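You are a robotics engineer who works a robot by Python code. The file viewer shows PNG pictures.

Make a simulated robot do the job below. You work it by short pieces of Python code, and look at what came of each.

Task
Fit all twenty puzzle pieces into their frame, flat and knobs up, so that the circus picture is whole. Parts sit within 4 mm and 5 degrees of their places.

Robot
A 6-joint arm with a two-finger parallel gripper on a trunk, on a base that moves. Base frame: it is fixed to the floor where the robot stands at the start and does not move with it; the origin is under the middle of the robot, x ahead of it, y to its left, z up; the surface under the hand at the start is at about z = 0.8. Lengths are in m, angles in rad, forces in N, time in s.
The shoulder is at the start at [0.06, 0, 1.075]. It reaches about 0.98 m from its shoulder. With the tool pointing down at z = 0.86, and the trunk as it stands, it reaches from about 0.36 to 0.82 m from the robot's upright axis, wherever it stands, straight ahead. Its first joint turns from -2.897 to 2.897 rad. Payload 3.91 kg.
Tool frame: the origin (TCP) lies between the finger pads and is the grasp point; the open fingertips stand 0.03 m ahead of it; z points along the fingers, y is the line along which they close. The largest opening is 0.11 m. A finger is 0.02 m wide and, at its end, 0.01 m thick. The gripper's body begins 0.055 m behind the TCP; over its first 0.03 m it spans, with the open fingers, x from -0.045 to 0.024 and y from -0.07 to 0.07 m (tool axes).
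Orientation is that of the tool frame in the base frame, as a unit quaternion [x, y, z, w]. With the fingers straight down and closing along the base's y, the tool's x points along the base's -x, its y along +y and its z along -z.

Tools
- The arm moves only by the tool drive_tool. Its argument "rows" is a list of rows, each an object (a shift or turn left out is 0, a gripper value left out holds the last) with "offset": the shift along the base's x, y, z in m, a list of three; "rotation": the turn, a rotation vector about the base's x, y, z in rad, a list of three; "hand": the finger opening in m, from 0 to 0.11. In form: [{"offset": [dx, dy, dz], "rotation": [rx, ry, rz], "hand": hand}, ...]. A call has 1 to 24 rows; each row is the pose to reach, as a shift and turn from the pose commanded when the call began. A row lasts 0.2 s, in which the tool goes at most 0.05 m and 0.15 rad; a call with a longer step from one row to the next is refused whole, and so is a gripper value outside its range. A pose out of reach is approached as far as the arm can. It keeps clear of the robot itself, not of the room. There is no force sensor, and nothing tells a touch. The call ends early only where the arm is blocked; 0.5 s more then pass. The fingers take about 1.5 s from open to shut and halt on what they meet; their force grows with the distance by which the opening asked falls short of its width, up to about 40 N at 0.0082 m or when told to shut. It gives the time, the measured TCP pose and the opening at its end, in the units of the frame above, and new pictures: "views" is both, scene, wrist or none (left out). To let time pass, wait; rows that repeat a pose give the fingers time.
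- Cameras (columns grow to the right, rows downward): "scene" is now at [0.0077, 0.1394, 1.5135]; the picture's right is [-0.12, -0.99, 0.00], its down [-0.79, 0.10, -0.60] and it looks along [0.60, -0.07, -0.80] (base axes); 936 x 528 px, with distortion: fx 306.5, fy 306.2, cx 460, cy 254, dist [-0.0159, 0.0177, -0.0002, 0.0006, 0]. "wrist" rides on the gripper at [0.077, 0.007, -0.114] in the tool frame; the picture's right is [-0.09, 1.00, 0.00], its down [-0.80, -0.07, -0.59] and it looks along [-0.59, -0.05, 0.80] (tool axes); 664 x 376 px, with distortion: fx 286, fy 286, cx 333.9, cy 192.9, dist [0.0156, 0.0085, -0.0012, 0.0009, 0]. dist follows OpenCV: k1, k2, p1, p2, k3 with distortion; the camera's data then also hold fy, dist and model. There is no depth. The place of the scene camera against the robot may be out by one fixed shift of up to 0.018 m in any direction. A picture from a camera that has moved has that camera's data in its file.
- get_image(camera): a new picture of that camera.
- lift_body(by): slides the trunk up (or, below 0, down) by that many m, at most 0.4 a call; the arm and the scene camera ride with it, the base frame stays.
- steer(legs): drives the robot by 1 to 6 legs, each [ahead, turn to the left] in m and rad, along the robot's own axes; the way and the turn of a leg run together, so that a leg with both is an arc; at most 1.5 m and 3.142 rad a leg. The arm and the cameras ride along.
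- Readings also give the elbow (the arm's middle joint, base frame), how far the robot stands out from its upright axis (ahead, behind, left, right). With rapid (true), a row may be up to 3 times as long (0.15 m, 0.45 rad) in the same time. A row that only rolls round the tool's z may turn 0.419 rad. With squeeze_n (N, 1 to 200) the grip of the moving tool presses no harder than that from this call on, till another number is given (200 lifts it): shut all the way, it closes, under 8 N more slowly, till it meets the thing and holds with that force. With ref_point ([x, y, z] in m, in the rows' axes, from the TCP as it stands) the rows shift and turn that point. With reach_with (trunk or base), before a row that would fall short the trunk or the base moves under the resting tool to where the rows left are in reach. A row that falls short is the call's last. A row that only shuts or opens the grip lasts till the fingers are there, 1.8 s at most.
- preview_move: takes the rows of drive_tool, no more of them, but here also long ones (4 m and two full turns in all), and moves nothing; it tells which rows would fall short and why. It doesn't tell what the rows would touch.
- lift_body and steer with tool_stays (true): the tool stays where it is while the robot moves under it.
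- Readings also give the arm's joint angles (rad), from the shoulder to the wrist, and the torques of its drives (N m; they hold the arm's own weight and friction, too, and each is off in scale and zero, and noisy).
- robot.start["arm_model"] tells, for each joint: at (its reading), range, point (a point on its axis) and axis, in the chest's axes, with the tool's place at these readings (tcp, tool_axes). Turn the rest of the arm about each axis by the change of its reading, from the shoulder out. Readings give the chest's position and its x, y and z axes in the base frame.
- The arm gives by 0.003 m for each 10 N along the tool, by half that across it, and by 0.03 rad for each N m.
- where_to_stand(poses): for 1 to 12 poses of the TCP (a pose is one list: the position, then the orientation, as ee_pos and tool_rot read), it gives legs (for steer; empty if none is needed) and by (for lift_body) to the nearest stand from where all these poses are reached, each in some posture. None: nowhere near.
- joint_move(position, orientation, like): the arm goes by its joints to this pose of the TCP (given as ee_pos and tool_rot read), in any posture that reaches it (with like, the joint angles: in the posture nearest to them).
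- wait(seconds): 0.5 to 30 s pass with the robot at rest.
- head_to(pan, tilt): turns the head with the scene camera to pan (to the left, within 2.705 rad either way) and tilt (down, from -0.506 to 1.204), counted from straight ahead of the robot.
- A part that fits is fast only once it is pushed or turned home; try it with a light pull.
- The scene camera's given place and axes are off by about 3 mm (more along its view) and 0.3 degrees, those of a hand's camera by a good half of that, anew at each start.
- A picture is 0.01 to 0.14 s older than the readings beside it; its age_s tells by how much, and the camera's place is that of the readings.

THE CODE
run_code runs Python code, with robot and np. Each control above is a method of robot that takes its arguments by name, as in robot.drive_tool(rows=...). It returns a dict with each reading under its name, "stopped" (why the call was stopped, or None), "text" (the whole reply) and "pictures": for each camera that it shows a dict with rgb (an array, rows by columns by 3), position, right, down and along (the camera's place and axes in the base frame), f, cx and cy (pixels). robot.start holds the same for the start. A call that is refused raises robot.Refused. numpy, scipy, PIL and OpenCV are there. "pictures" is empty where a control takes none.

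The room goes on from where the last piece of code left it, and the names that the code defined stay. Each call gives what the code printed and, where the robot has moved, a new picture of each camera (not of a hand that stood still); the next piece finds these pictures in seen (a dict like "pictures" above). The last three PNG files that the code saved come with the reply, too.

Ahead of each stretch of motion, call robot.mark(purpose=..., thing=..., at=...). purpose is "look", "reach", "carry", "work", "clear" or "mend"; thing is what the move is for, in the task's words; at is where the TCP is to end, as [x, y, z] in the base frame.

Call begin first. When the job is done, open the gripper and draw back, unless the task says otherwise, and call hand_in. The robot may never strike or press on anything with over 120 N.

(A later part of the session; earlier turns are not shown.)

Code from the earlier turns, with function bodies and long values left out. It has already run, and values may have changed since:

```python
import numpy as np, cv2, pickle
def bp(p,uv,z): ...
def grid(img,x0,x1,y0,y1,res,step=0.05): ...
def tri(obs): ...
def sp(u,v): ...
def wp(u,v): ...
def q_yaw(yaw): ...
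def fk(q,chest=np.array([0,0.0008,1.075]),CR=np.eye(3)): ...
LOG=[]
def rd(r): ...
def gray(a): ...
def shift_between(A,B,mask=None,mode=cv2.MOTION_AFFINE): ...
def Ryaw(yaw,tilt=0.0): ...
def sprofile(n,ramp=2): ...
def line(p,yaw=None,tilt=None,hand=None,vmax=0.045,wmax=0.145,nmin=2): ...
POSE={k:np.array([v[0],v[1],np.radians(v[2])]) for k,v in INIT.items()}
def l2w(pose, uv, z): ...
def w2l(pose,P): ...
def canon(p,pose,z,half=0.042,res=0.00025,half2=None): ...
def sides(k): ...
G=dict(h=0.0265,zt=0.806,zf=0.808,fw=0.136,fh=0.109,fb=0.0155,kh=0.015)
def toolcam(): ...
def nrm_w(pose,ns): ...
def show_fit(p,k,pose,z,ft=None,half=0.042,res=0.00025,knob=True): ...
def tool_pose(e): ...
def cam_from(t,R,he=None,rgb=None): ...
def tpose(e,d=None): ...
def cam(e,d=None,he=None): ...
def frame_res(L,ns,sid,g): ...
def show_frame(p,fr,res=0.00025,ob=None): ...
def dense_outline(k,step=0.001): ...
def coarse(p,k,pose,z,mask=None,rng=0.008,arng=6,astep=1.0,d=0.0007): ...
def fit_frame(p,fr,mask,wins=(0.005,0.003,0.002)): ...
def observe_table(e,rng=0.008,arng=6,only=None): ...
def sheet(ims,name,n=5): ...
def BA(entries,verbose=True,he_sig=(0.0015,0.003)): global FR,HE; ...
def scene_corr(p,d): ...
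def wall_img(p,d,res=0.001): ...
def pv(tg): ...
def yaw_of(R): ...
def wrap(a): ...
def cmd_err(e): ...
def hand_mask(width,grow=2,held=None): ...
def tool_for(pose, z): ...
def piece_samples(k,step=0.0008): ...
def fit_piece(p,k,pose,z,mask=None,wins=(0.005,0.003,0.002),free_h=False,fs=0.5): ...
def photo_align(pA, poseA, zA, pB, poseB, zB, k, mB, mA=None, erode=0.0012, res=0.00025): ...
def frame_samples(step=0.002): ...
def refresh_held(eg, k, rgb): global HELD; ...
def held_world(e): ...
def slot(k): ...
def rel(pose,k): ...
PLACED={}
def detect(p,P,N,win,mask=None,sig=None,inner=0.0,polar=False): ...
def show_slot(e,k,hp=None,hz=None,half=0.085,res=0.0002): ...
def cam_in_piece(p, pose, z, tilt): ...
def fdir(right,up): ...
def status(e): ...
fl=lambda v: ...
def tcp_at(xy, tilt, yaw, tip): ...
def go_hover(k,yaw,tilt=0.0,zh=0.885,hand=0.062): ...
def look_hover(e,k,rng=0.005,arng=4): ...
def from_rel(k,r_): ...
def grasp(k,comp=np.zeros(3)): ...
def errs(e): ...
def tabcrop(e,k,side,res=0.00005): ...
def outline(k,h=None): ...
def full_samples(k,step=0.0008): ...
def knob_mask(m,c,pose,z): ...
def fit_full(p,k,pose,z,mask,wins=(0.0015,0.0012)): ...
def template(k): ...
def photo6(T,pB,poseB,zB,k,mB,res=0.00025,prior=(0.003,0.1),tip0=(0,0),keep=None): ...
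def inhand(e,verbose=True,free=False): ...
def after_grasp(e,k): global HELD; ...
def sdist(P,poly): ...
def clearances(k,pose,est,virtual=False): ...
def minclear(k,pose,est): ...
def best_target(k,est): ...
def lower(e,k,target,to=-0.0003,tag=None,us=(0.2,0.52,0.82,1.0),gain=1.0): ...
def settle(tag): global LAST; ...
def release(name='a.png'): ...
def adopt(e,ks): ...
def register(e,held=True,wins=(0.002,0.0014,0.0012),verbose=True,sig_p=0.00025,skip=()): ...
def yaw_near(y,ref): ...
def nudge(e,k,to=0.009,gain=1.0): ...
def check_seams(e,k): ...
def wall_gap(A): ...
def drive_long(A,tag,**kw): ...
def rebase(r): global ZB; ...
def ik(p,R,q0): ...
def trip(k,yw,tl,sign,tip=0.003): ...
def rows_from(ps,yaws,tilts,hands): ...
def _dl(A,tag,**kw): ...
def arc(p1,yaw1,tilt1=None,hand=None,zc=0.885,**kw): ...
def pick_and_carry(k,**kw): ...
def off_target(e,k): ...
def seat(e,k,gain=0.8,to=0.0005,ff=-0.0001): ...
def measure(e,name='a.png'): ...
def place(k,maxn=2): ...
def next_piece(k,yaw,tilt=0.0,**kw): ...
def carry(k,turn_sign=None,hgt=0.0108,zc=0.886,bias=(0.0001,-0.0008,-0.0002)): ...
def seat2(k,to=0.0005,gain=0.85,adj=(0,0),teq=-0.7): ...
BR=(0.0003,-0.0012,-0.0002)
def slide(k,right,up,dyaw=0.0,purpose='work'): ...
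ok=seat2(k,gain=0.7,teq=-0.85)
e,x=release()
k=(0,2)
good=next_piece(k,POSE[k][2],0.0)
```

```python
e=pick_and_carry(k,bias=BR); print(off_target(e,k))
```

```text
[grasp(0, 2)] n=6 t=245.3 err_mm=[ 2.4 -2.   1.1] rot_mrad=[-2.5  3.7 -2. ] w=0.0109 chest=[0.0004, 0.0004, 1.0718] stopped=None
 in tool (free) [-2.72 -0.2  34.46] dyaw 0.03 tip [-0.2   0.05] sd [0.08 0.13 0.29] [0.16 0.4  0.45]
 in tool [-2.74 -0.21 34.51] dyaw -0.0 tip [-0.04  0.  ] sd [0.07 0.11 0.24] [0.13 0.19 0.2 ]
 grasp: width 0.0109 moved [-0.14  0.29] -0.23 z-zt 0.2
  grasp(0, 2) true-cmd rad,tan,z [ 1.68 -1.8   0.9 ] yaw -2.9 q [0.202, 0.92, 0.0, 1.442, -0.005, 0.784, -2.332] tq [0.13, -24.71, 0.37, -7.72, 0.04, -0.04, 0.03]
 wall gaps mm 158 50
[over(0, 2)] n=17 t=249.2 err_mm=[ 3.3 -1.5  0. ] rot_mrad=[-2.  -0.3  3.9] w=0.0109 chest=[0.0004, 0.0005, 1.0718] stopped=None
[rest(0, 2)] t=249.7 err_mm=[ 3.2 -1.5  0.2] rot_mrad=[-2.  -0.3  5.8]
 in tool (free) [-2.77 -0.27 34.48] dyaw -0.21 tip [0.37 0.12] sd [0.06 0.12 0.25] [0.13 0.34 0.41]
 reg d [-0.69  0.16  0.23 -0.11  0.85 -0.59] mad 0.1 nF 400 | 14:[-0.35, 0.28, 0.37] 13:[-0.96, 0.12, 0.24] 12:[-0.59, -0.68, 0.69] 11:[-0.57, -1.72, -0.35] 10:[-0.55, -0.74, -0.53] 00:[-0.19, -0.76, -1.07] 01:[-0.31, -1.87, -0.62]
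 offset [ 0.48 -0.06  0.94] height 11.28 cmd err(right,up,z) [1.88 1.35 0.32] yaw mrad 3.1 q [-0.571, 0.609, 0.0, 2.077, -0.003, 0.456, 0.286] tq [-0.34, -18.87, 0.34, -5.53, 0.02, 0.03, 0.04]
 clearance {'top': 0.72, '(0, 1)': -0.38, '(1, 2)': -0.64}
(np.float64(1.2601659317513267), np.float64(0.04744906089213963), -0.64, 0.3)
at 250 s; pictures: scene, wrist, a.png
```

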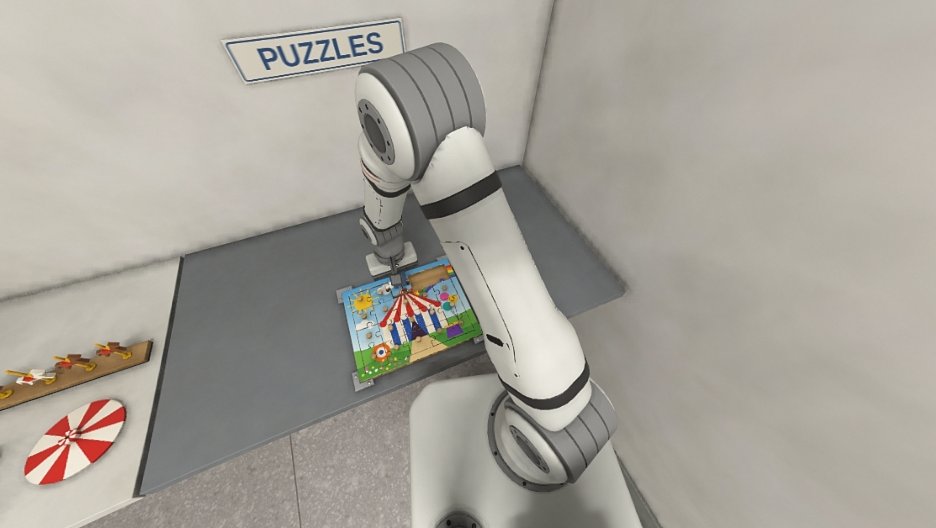

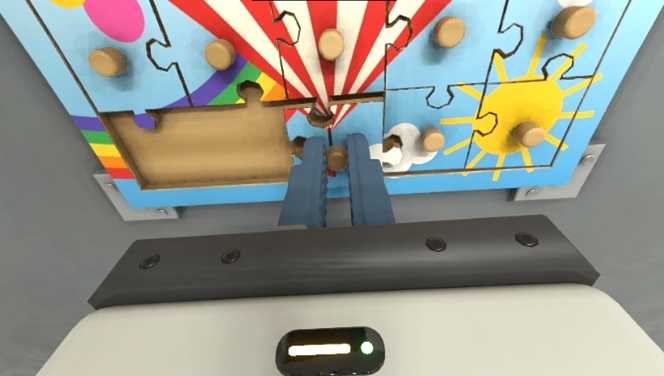

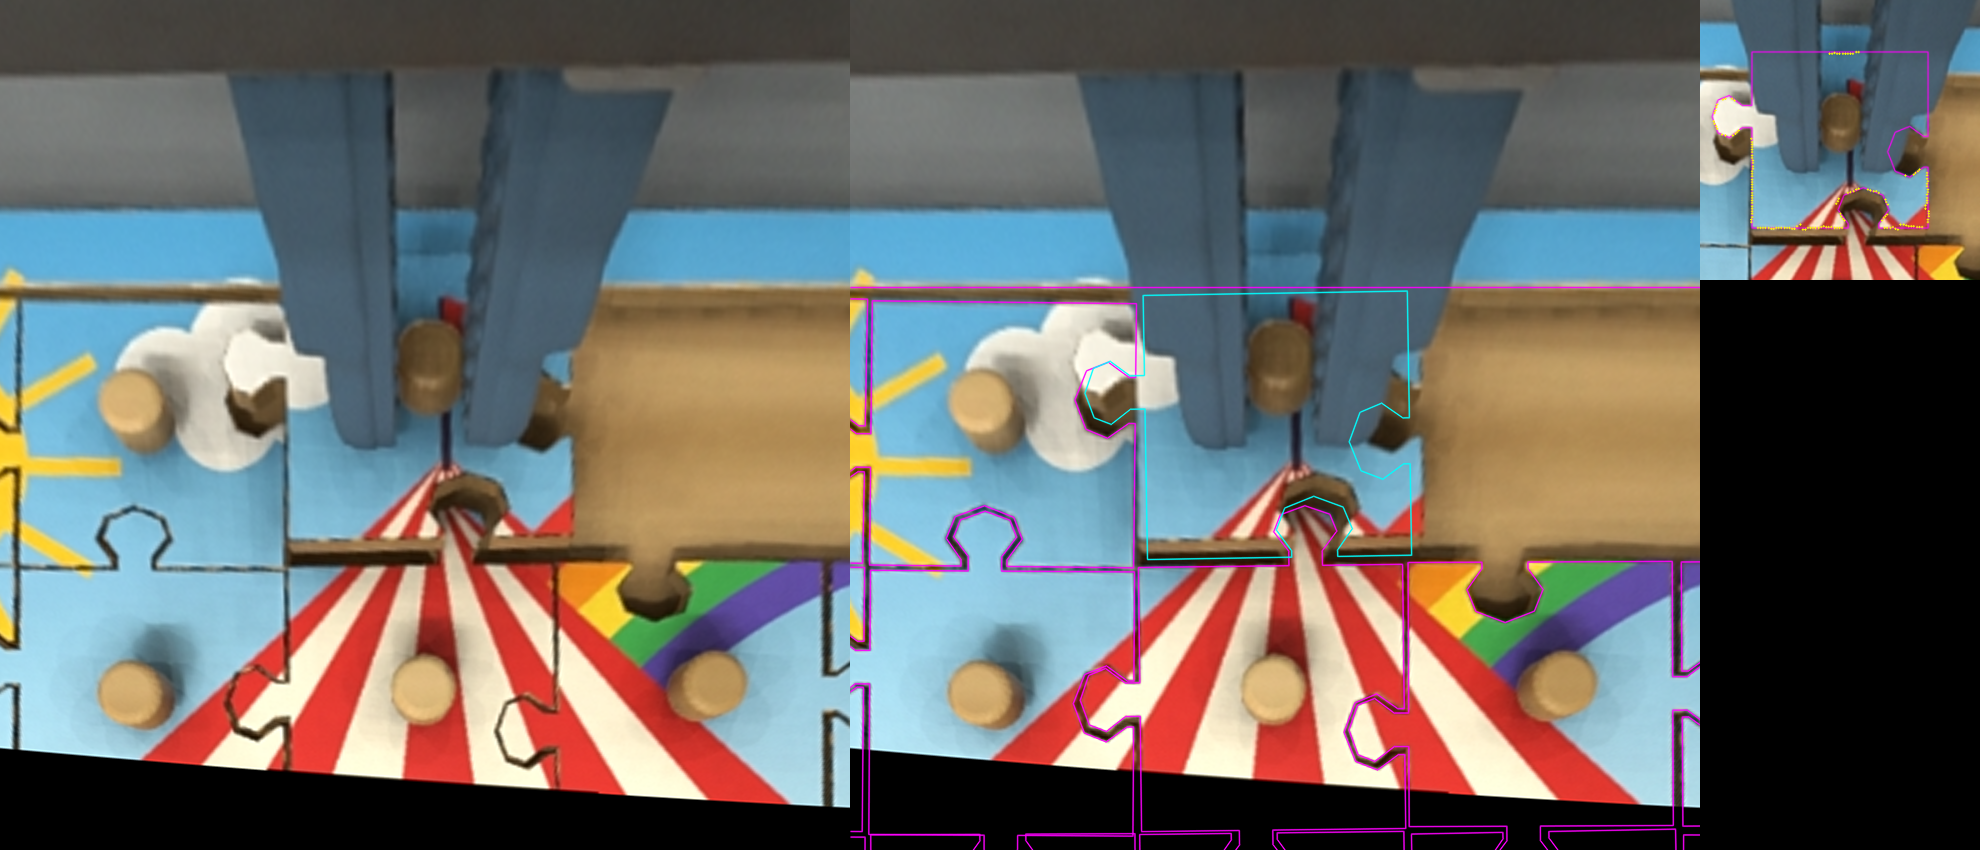

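```python
e=nudge(LOG[-1],k,to=0.0092,gain=0.45); measure(e); print(off_target(e,k)); errs(e)
```

```text
target [-0.51 -0.85  0.85] {'top': 1.54, '(0, 1)': 0.3, '(1, 2)': 0.33}
 correction rad,tan,z [-0.2   0.53 -2.08] deg -0.04
[near(0, 2)] n=2 t=250.3 err_mm=[ 0.6 -0.2  0.8] rot_mrad=[-2.  -0.3  6.6] w=0.0109 chest=[0.0003, 0.0005, 1.0718] stopped=None
[rest2(0, 2)] t=250.8 err_mm=[ 0.6 -0.2  0.7] rot_mrad=[-2.  -0.3  6.6]
 in tool (free) [-2.88 -0.3  34.69] dyaw -0.16 tip [0.31 0.01] sd [0.06 0.12 0.25] [0.13 0.35 0.4 ]
 reg d [-0.27 -0.33 -0.04 -0.23  0.47  0.16] mad 0.1 nF 399 | 14:[-0.33, 0.27, 0.43] 13:[-0.94, 0.12, 0.23] 12:[-0.6, -0.71, 0.69] 11:[-0.58, -1.76, -0.36] 10:[-0.56, -0.77, -0.55] 00:[-0.23, -0.8, -1.03] 01:[-0.33, -1.85, -0.57]
 offset [-0.36 -1.7   0.95] height 9.18 cmd err(right,up,z) [1.48 0.04 0.37] yaw mrad 4.2 q [-0.572, 0.611, 0.0, 2.08, -0.003, 0.45, 0.29] tq [0.05, -19.0, 0.2, -5.72, 0.0, 0.07, 0.03]
(np.float64(0.8753908382203929), np.float64(0.06143204381909406), -0.26, 0.32)
  rest2(0, 2) true-cmd rad,tan,z [-0.41 -1.43  0.37] yaw 4.2 q [-0.572, 0.611, 0.0, 2.08, -0.003, 0.45, 0.29] tq [0.05, -19.0, 0.2, -5.72, 0.0, 0.07, 0.03]
at 251 s; pictures: scene, wrist, a.png
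```

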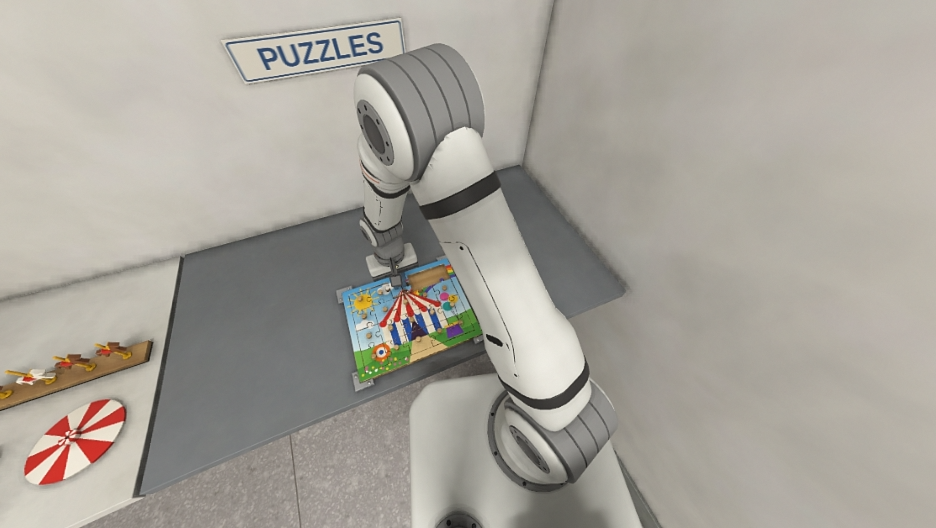

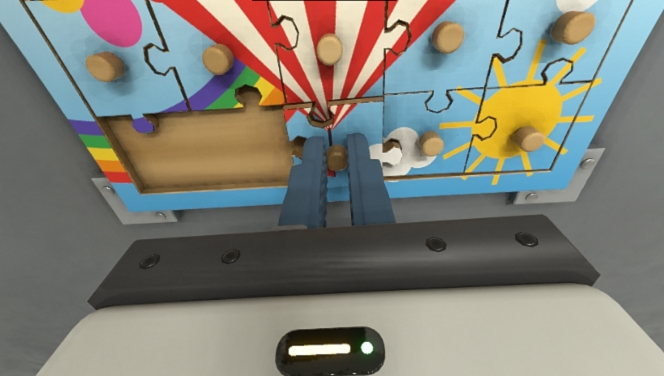

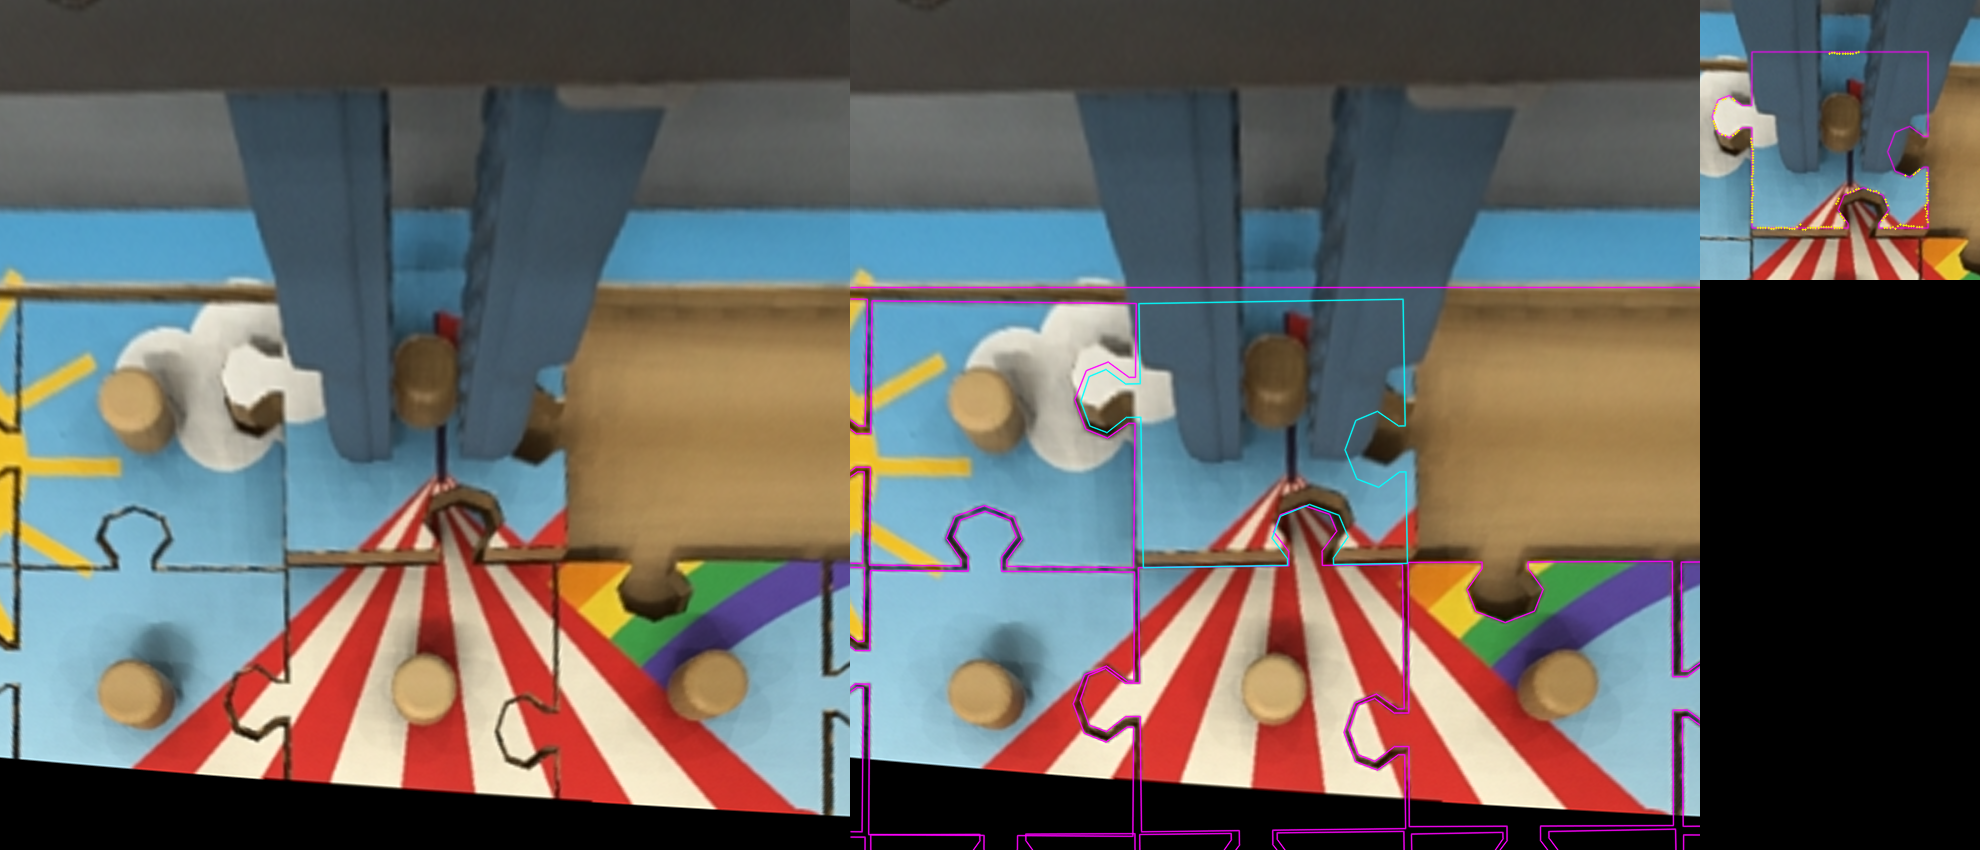

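```python
ok=seat2(k,gain=0.7,teq=-0.9); print(ok)
```

```text
target [-0.53 -0.84  0.83] {'top': 1.54, '(0, 1)': 0.32, '(1, 2)': 0.34}
 expected drift rad,tan 0.39 0.38
 correction rad,tan,z [ 0.34 -0.33 -8.68] deg -0.08
[down(0, 2)] n=5 t=252.3 err_mm=[ 1.2 -0.8 -0.2] rot_mrad=[-2.  -0.3  8. ] w=0.0109 chest=[0.0003, 0.0004, 1.0718] stopped=None
 in tool (free) [-2.61 -0.19 34.26] dyaw 0.19 tip [-0.15  0.49] sd [0.06 0.12 0.24] [0.13 0.33 0.39]
 reg d [-0.28 -0.96  0.53 -0.5   0.01 -0.76] mad 0.11 nF 389 | 14:[-0.52, 0.25, 0.34] 13:[-0.42, -0.19, 0.44] 12:[0.03, -1.15, 0.27] 11:[-0.66, -1.7, -0.34] 10:[-0.62, -0.71, -0.55] 00:[-0.37, -0.78, -0.91] 01:[-0.64, -1.83, -0.42]
 offset [ 0.27 -1.22  0.91] height 0.52 cmd err(right,up,z) [1.87 0.07 0.39] yaw mrad 4.9 q [-0.571, 0.632, 0.0, 2.079, -0.003, 0.431, 0.288] tq [-0.49, -18.31, 0.31, -5.59, -0.02, 0.14, 0.07]
  down(0, 2) true-cmd rad,tan,z [-0.5  -1.8   0.39] yaw 4.9 q [-0.571, 0.632, 0.0, 2.079, -0.003, 0.431, 0.288] tq [-0.49, -18.31, 0.31, -5.59, -0.02, 0.14, 0.07]
 seated height 0.7 tip 0.51
True
at 252 s; pictures: scene, wrist, a.png
```

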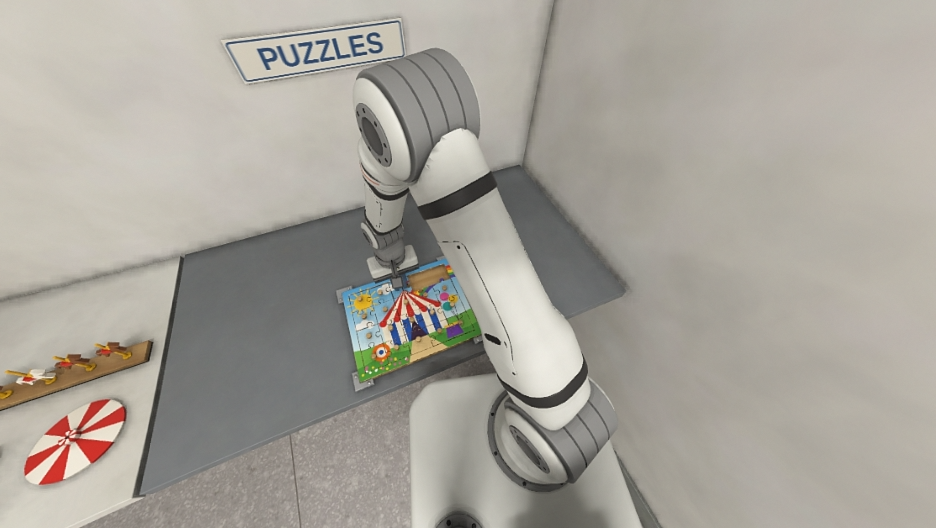

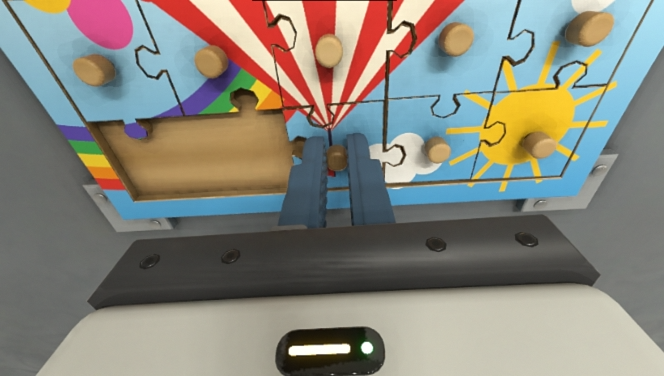

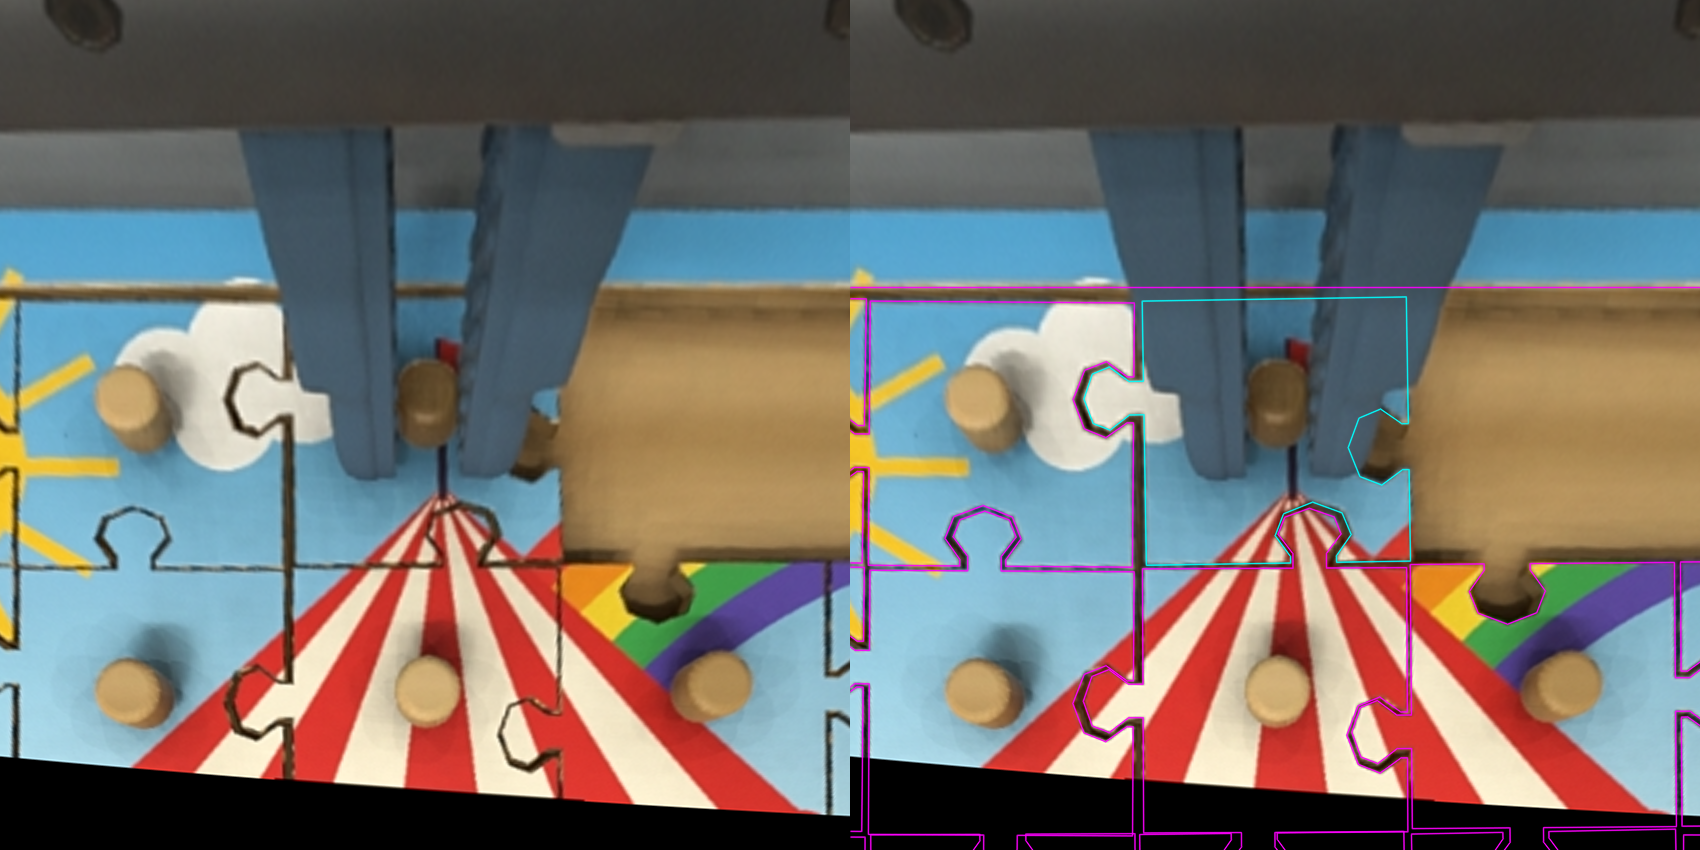

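```python
for r_ in ([0.27,-1.22,0.91],[-0.3,-0.7,0.3]):
    est=dict(PLACED); est[(0,2)]=from_rel((0,2),np.array(r_))
    t3=best_target((0,3),est); print(r_,np.round(rel(t3,(0,3)),2),minclear((0,3),t3,est))
    est[(0,3)]=t3; t4=best_target((0,4),est); print('   ',np.round(rel(t4,(0,4)),2),minclear((0,4),t4,est))
```

```text
[0.27, -1.22, 0.91] [-0.09 -0.28  0.18] {'top': 1.29, '(0, 2)': 0.54, '(1, 3)': 0.54}
    [-0.32  0.1   0.06] {'top': 0.96, 'right': 1.56, '(0, 3)': 0.85, '(1, 4)': 0.65}
[-0.3, -0.7, 0.3] [-0.37 -0.19  0.17] {'top': 1.2, '(0, 2)': 0.87, '(1, 3)': 0.84}
    [-0.44  0.13  0.09] {'top': 0.91, 'right': 1.66, '(0, 3)': 0.97, '(1, 4)': 0.76}
at 252 s; pictures: none, as the robot has not moved
```

```python
e,x=release(); assert abs(x[3]-G['zf'])<0.0015
k=(0,3); good=next_piece(k,POSE[k][2],0.0); print(good)
```

```text
[open(0, 2)] n=1 t=253.1 err_mm=[ 1.4 -0.4 -0.6] rot_mrad=[-2.  -0.3  0.1] w=0.0237 chest=[0.0003, 0.0004, 1.0718] stopped=None
 reg d [-0.15 -0.45  0.42 -0.4   0.19 -0.02] mad 0.11 nF 376 | 14:[-0.49, 0.27, 0.33] 13:[-0.36, -0.23, 0.46] 12:[0.06, -1.23, 0.28] 11:[-0.62, -1.7, -0.26] 10:[-0.61, -0.71, -0.54] 00:[-0.35, -0.8, -0.92] 01:[-0.57, -1.81, -0.36]
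 released: offset [-0.31 -1.01  0.64] free fit [-0.35 -1.12  0.75] height 0.31 tip [0.41 0.12]
  open(0, 2) true-cmd rad,tan,z [ 0.14 -1.46 -0.04] yaw -0.7 q [-0.572, 0.634, 0.0, 2.077, -0.003, 0.431, 0.293] tq [-0.24, -18.42, 0.09, -5.41, -0.02, 0.06, 0.05]
[hover(0, 3)] n=16 t=256.9 err_mm=[-0.6  0.1 -0.3] rot_mrad=[-3.9  4.5  1.6] w=0.0617 chest=[0.0004, 0.0004, 1.0718] stopped=None
  hover(0, 3) (0, 3) [647.2 276.3] -98.5 mad 0.07 [63, 44, 44, 43] sc 80 ppm 1.39
  hover(0, 3) (0, 4) [545.2 288.4] 20.9 mad 0.12 [63, 54, 33, 42] sc 71 ppm 1.35
 seams (model, seen) [(-7.0, -7.0), (-7.0, -7.0), (-3.5, -3.5)]
True
at 257 s; pictures: scene, wrist, a.png, b.png
```

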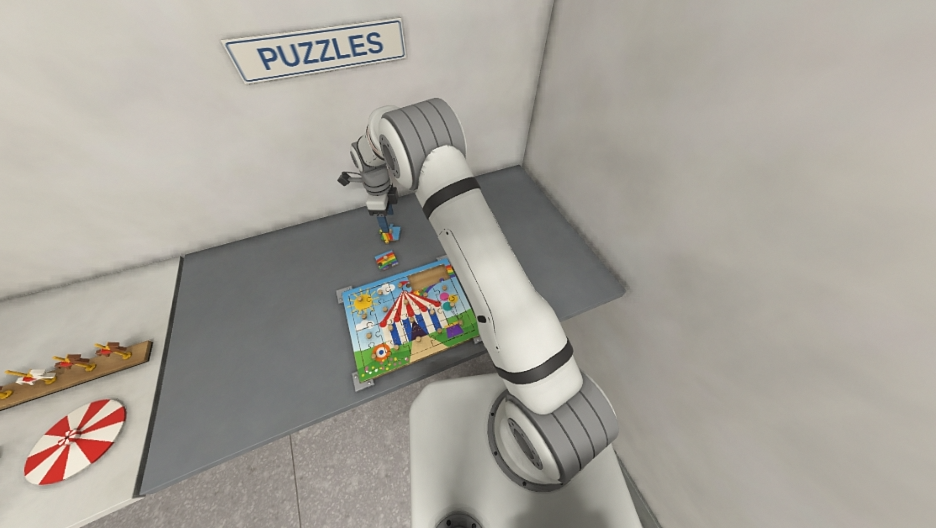

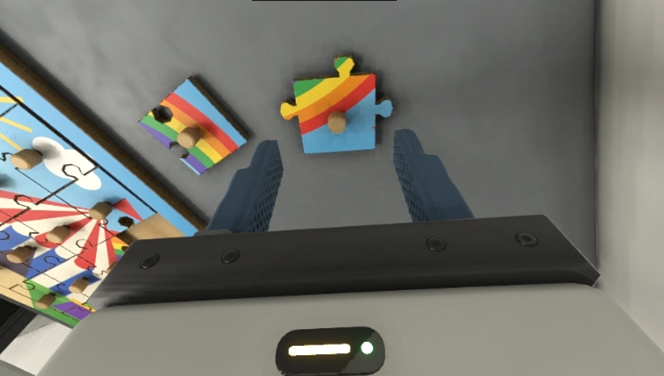

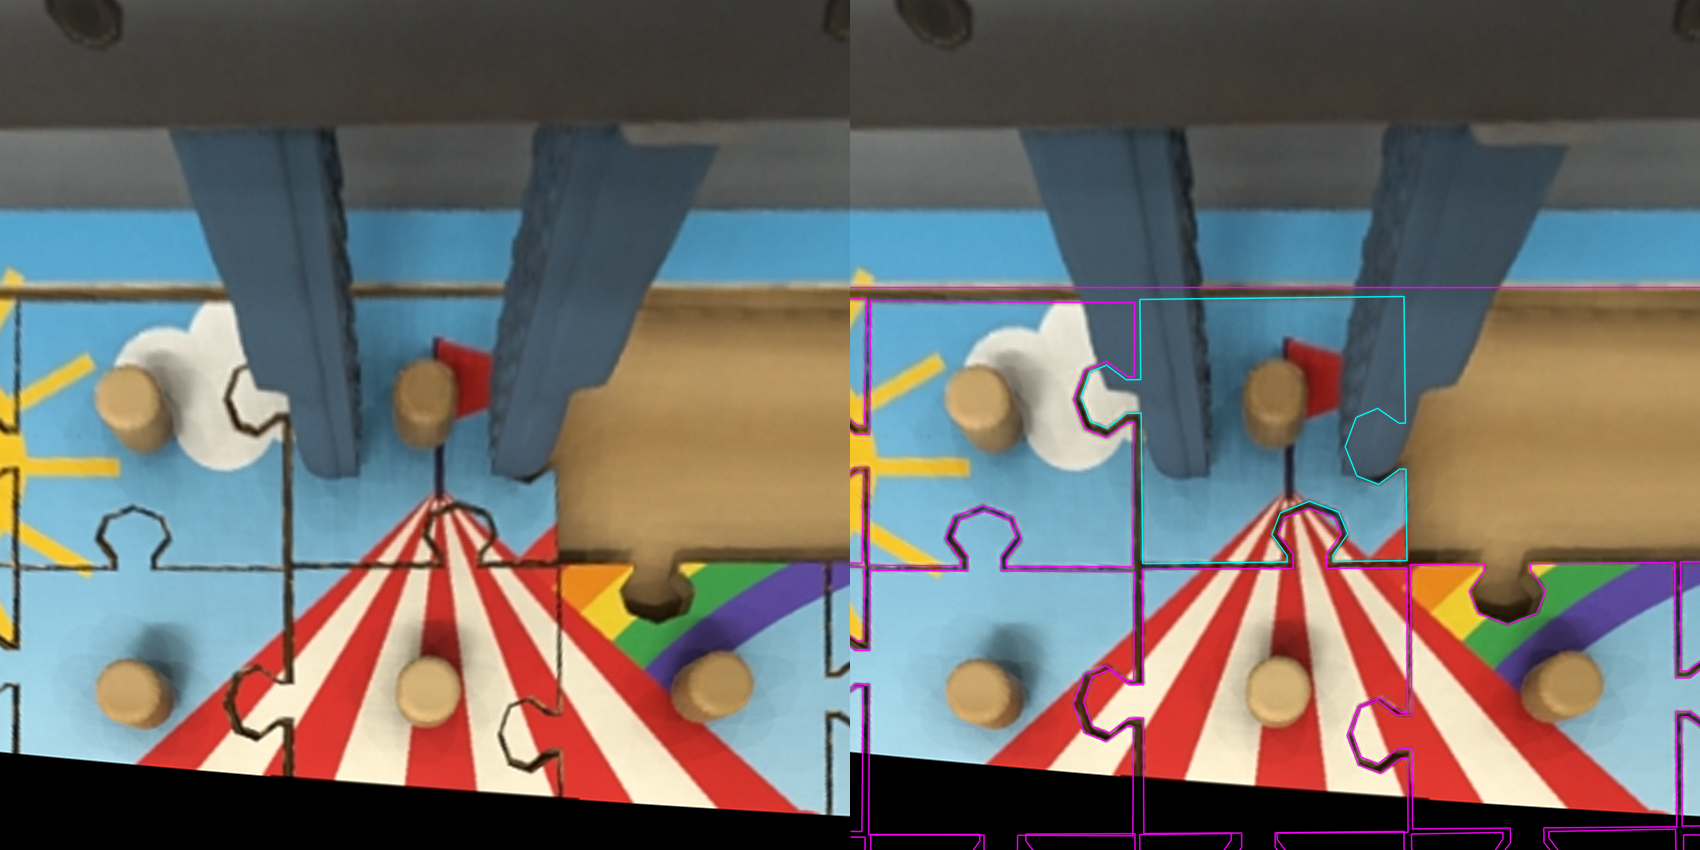

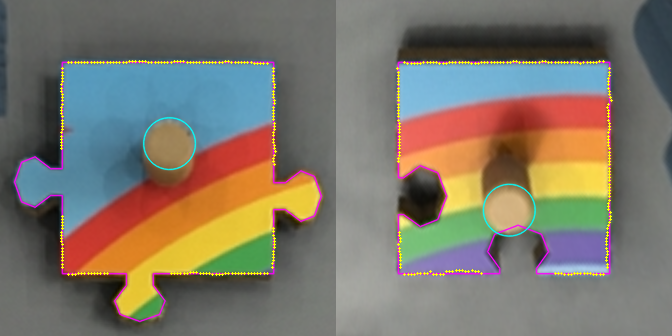

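```python
e=pick_and_carry(k,bias=(0.0001,-0.0010,-0.0002)); print(off_target(e,k)); errs(e)
```

```text
[grasp(0, 3)] n=6 t=259.6 err_mm=[-2.1 -0.2 -0.1] rot_mrad=[1.5 1.3 1.6] w=0.0108 chest=[0.0004, 0.0004, 1.0718] stopped=None
 in tool (free) [ 0.15 -0.13 33.01] dyaw -0.03 tip [ 0.11 -0.05] sd [0.07 0.12 0.25] [0.16 0.37 0.43]
 in tool [ 0.13 -0.13 33.06] dyaw 0.0 tip [ 0.01 -0.02] sd [0.07 0.09 0.21] [0.11 0.19 0.2 ]
 grasp: width 0.0108 moved [-2.46  0.19] -0.22 z-zt 0.19
  grasp(0, 3) true-cmd rad,tan,z [-2.13  1.02 -0.55] yaw 1.0 q [-0.44, 0.962, 0.0, 1.356, 0.002, 0.822, 2.152] tq [-0.27, -25.64, -0.14, -7.82, 0.01, 0.06, 0.11]
[over(0, 3)] n=18 t=263.5 err_mm=[ 1.8 -1.7 -0. ] rot_mrad=[-0.6  4.   3.3] w=0.0108 chest=[0.0005, 0.0004, 1.0718] stopped=None
[rest(0, 3)] t=264.0 err_mm=[ 1.7 -1.6  0.4] rot_mrad=[ 0.   0.  -0.6]
 in tool (free) [ 0.04 -0.16 33.24] dyaw 0.07 tip [-0.29  0.23] sd [0.07 0.12 0.24] [0.15 0.37 0.41]
 reg d [ 0.48  0.1   0.41 -1.74  0.52  0.4 ] mad 0.1 nF 316 | 14:[-0.54, 0.21, 0.32] 13:[-0.35, -0.27, 0.5] 12:[0.09, -1.26, 0.28] 11:[-0.59, -1.73, -0.23] 10:[-0.67, -0.73, -0.54] 00:[-0.46, -0.81, -0.87] 01:[-0.6, -1.83, -0.28] 02:[-0.38, -1.04, 0.63]
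 offset [0.31 1.13 0.27] height 11.86 cmd err(right,up,z) [1.61 1.6  0.96] yaw mrad -0.3 q [-0.452, 0.599, 0.0, 2.103, -0.002, 0.442, 0.171] tq [-0.3, -18.78, 0.48, -5.53, -0.05, 0.03, 0.06]
 clearance {'top': -0.17, '(0, 2)': -0.79, '(1, 3)': -0.45}
(np.float64(1.587299796879767), np.float64(0.0317956822418175), -0.79, 0.81)
  rest(0, 3) true-cmd rad,tan,z [ 1.28 -1.87  0.96] yaw -0.3 q [-0.452, 0.599, 0.0, 2.103, -0.002, 0.442, 0.171] tq [-0.3, -18.78, 0.48, -5.53, -0.05, 0.03, 0.06]
at 264 s; pictures: scene, wrist, a.png
```

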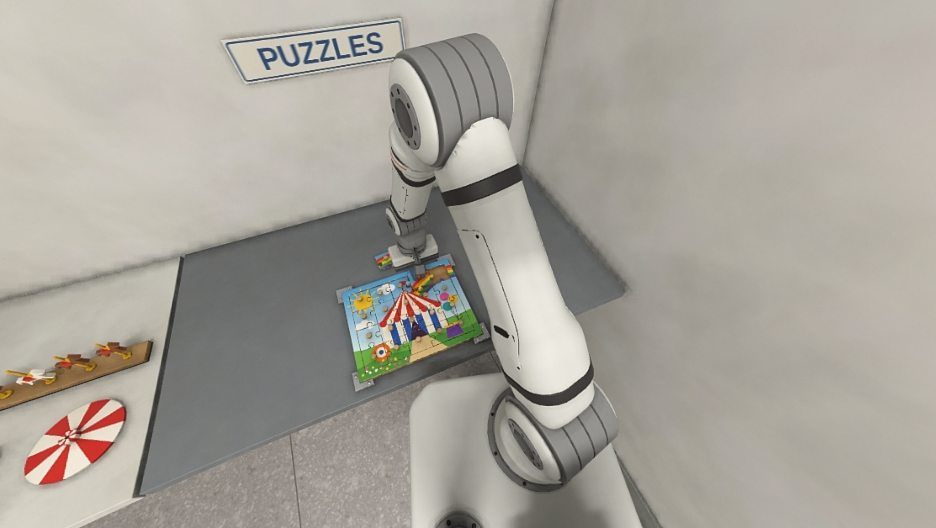

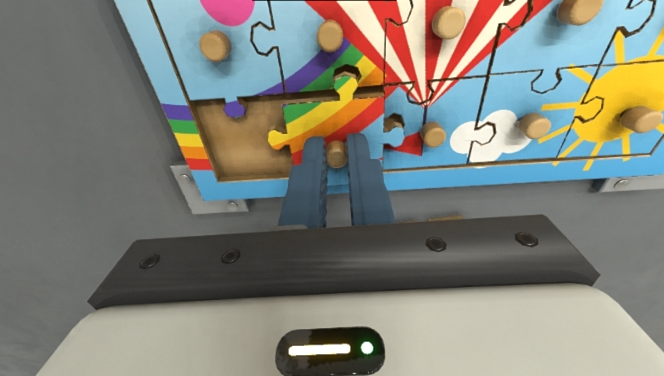

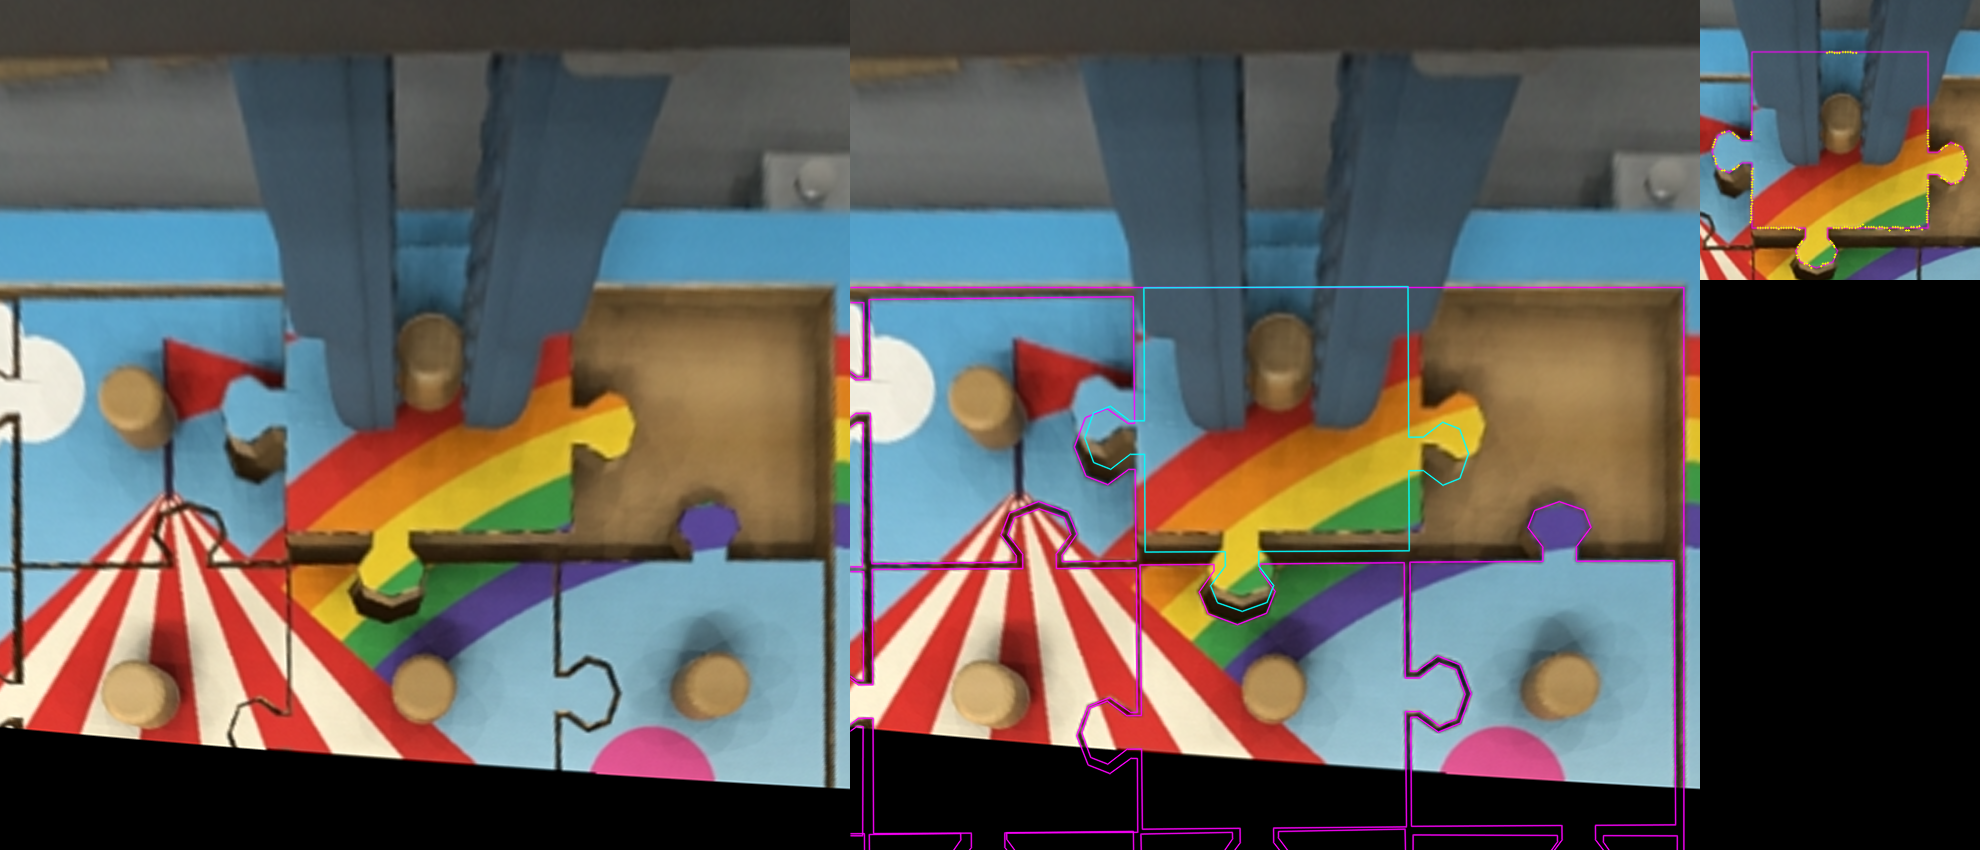

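```python
e=nudge(LOG[-1],k,to=0.0092,gain=0.35); measure(e); o=off_target(e,k); print(o); errs(e)
ok=False
if o[0]<0.9:
    ok=seat2(k,gain=0.6,teq=-1.0); print(ok)
```

```text
target [-0.42 -0.28  0.33] {'top': 1.21, '(0, 2)': 0.81, '(1, 3)': 0.84}
 correction rad,tan,z [-0.44  0.34 -2.66] deg 0.02
[near(0, 3)] n=2 t=264.7 err_mm=[2.1 0.2 0.5] rot_mrad=[ 0.  0. -1.] w=0.0108 chest=[0.0004, 0.0005, 1.0718] stopped=None
[rest2(0, 3)] t=265.2 err_mm=[2.1 0.1 0.5] rot_mrad=[ 0.  0. -1.]
 in tool (free) [ 0.07 -0.15 33.21] dyaw 0.11 tip [-0.29  0.37] sd [0.07 0.12 0.24] [0.15 0.36 0.4 ]
 reg d [-0.17 -0.59  0.74 -0.73  0.71  0.57] mad 0.1 nF 314 | 14:[-0.57, 0.22, 0.33] 13:[-0.42, -0.27, 0.5] 12:[0.02, -1.22, 0.24] 11:[-0.64, -1.7, -0.26] 10:[-0.69, -0.71, -0.49] 00:[-0.48, -0.81, -0.85] 01:[-0.64, -1.84, -0.3] 02:[-0.43, -1.05, 0.58]
 offset [-0.18  0.52  0.25] height 9.33 cmd err(right,up,z) [1.36 1.5  1.09] yaw mrad -1.1 q [-0.452, 0.604, 0.0, 2.105, -0.002, 0.435, 0.171] tq [-0.16, -18.6, 0.34, -5.59, 0.01, 0.09, 0.08]
(np.float64(0.8616298752439705), np.float64(0.0382423561319456), -0.07, 0.8)
  rest2(0, 3) true-cmd rad,tan,z [ 1.22 -1.61  1.09] yaw -1.1 q [-0.452, 0.604, 0.0, 2.105, -0.002, 0.435, 0.171] tq [-0.16, -18.6, 0.34, -5.59, 0.01, 0.09, 0.08]
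 target [-0.47 -0.29  0.32] {'top': 1.22, '(0, 2)': 0.8, '(1, 3)': 0.82}
 expected drift rad,tan -0.26 0.38
 correction rad,tan,z [-0.29  0.04 -8.83] deg 0.04
[down(0, 3)] n=5 t=266.4 err_mm=[-0.6 -1.1 -1.2] rot_mrad=[ 0.   0.  -1.8] w=0.0108 chest=[0.0002, 0.0003, 1.0718] stopped=None
 in tool (free) [-0.07 -0.18 33.37] dyaw 0.05 tip [-0.3  -0.21] sd [0.07 0.12 0.23] [0.15 0.36 0.41]
 reg d [ 0.74 -0.19  1.78 -0.7   0.71 -0.68] mad 0.09 nF 313 | 14:[-0.6, 0.27, 0.3] 13:[-0.56, -0.55, 0.23] 12:[-0.04, -1.19, 0.24] 11:[-0.69, -1.66, -0.29] 00:[-0.51, -0.77, -0.84] 01:[-0.67, -1.8, -0.26] 02:[-0.57, -1.05, 0.51]
 offset [-1.06 -1.05  0.25] height 0.02 cmd err(right,up,z) [0.43 0.26 0.61] yaw mrad -1.9 q [-0.456, 0.625, 0.0, 2.107, -0.002, 0.412, 0.175] tq [-0.44, -17.08, 0.4, -5.09, -0.04, -0.18, 0.11]
  down(0, 3) true-cmd rad,tan,z [ 0.17 -0.47  0.61] yaw -1.9 q [-0.456, 0.625, 0.0, 2.107, -0.002, 0.412, 0.175] tq [-0.44, -17.08, 0.4, -5.09, -0.04, -0.18, 0.11]
 seated height -0.09 tip 0.37
True
at 266 s; pictures: scene, wrist, a.png
```

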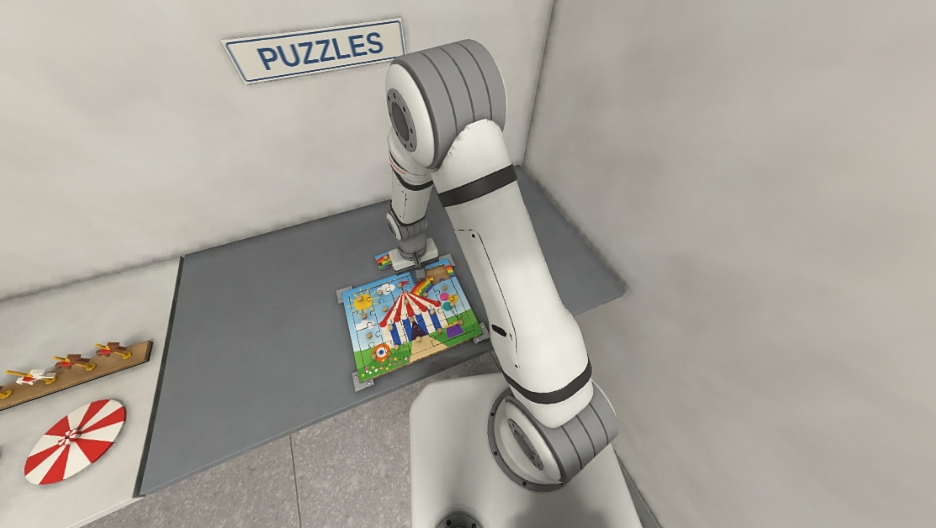

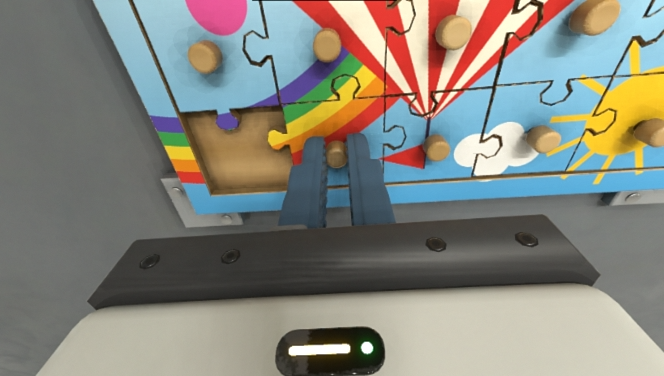

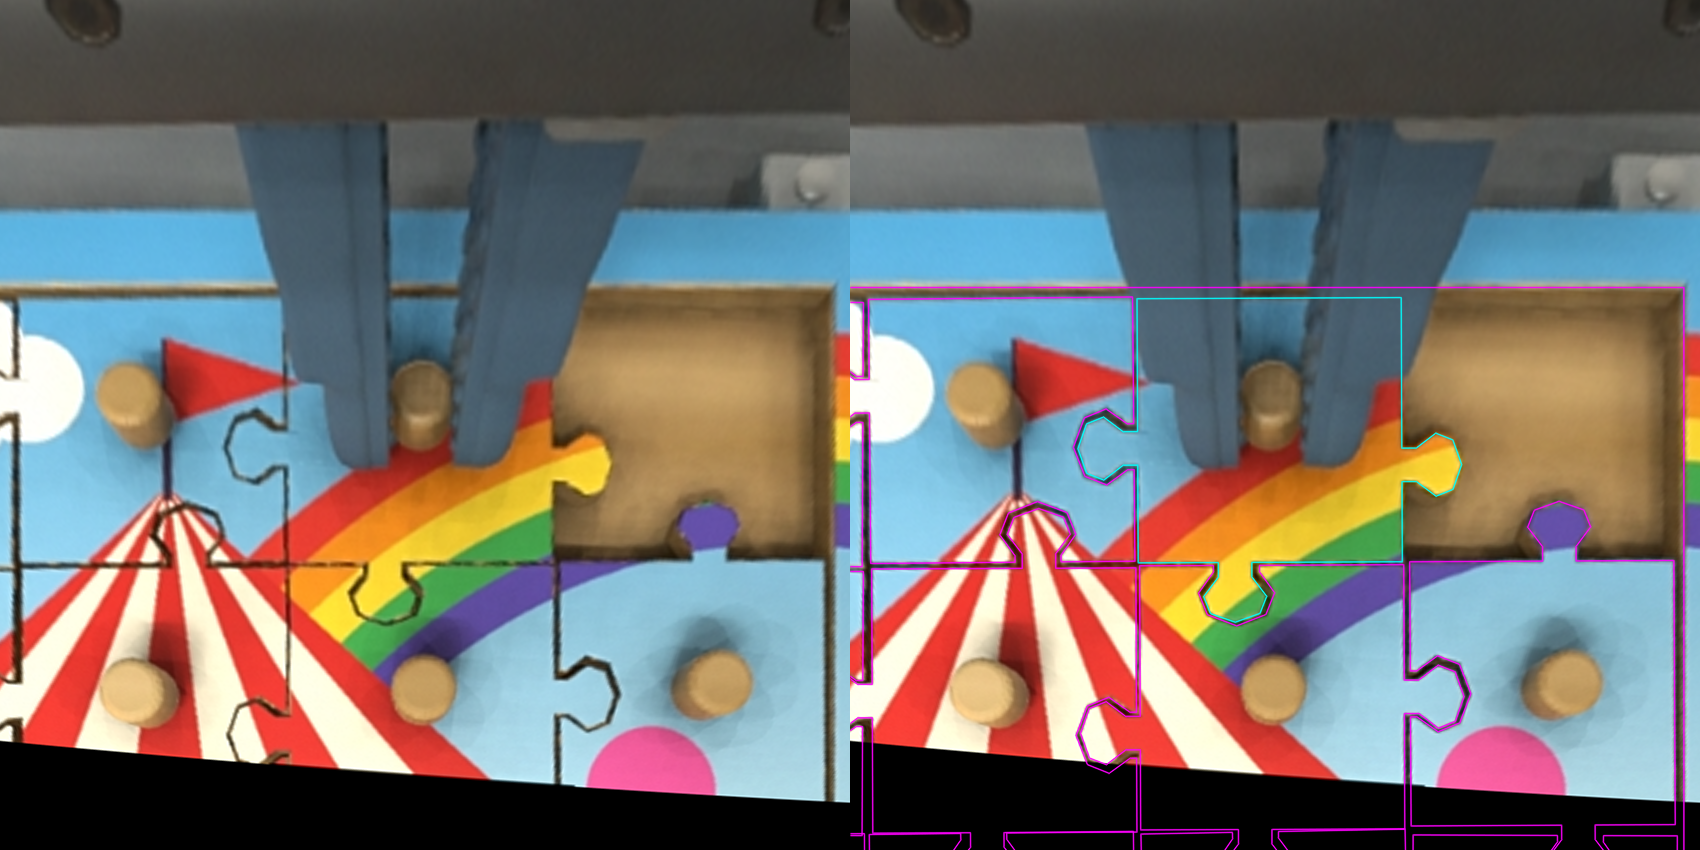

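```python
est=dict(PLACED); est[(0,3)]=from_rel((0,3),np.array([-1.06,-1.05,0.25])); t4=best_target((0,4),est); print(np.round(rel(t4,(0,4)),2),minclear((0,4),t4,est))
if min(minclear((0,4),t4,est).values())<0.55:
    e,hp=slide(k,0.3,0.7)
    est=dict(PLACED); est.update(e['reg']['est']); est[(0,3)]=hp; t4=best_target((0,4),est); print(np.round(rel(t4,(0,4)),2),minclear((0,4),t4,est))
```

```text
[-0.77 -0.07  0.64] {'top': 0.87, 'right': 1.74, '(0, 3)': 0.37, '(1, 4)': 0.58}
[slide(0, 3)] n=2 t=267.0 err_mm=[-1.1 -1.  -1.2] rot_mrad=[-2.3  1.7 -1.8] w=0.0108 chest=[-0.0001, 0.0004, 1.0718] stopped=None
 in tool (free) [-0.04 -0.17 33.28] dyaw 0.02 tip [-0.31 -0.25] sd [0.07 0.12 0.24] [0.15 0.36 0.41]
 reg d [ 0.5  -0.14  1.66 -0.12  0.46 -0.96] mad 0.09 nF 312 | 14:[-0.6, 0.27, 0.31] 13:[-0.59, -0.58, 0.2] 12:[-0.12, -1.15, 0.2] 11:[-0.78, -1.63, -0.32] 00:[-0.54, -0.72, -0.84] 01:[-0.72, -1.76, -0.28] 02:[-0.61, -1.02, 0.49]
 offset [-1.07 -1.    0.24] height -0.12 cmd err(right,up,z) [ 0.13 -0.37  0.47] yaw mrad -2.1 q [-0.454, 0.625, 0.0, 2.105, -0.002, 0.414, 0.173] tq [0.68, -16.79, 0.55, -5.58, 0.0, -0.07, 0.0]
  slide(0, 3) true-cmd rad,tan,z [-0.39 -0.06  0.47] yaw -2.1 q [-0.454, 0.625, 0.0, 2.105, -0.002, 0.414, 0.173] tq [0.68, -16.79, 0.55, -5.58, 0.0, -0.07, 0.0]
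[-0.78 -0.06  0.6 ] {'top': 0.87, 'right': 1.76, '(0, 3)': 0.39, '(1, 4)': 0.62}
at 267 s; pictures: scene, wrist, a.png
```

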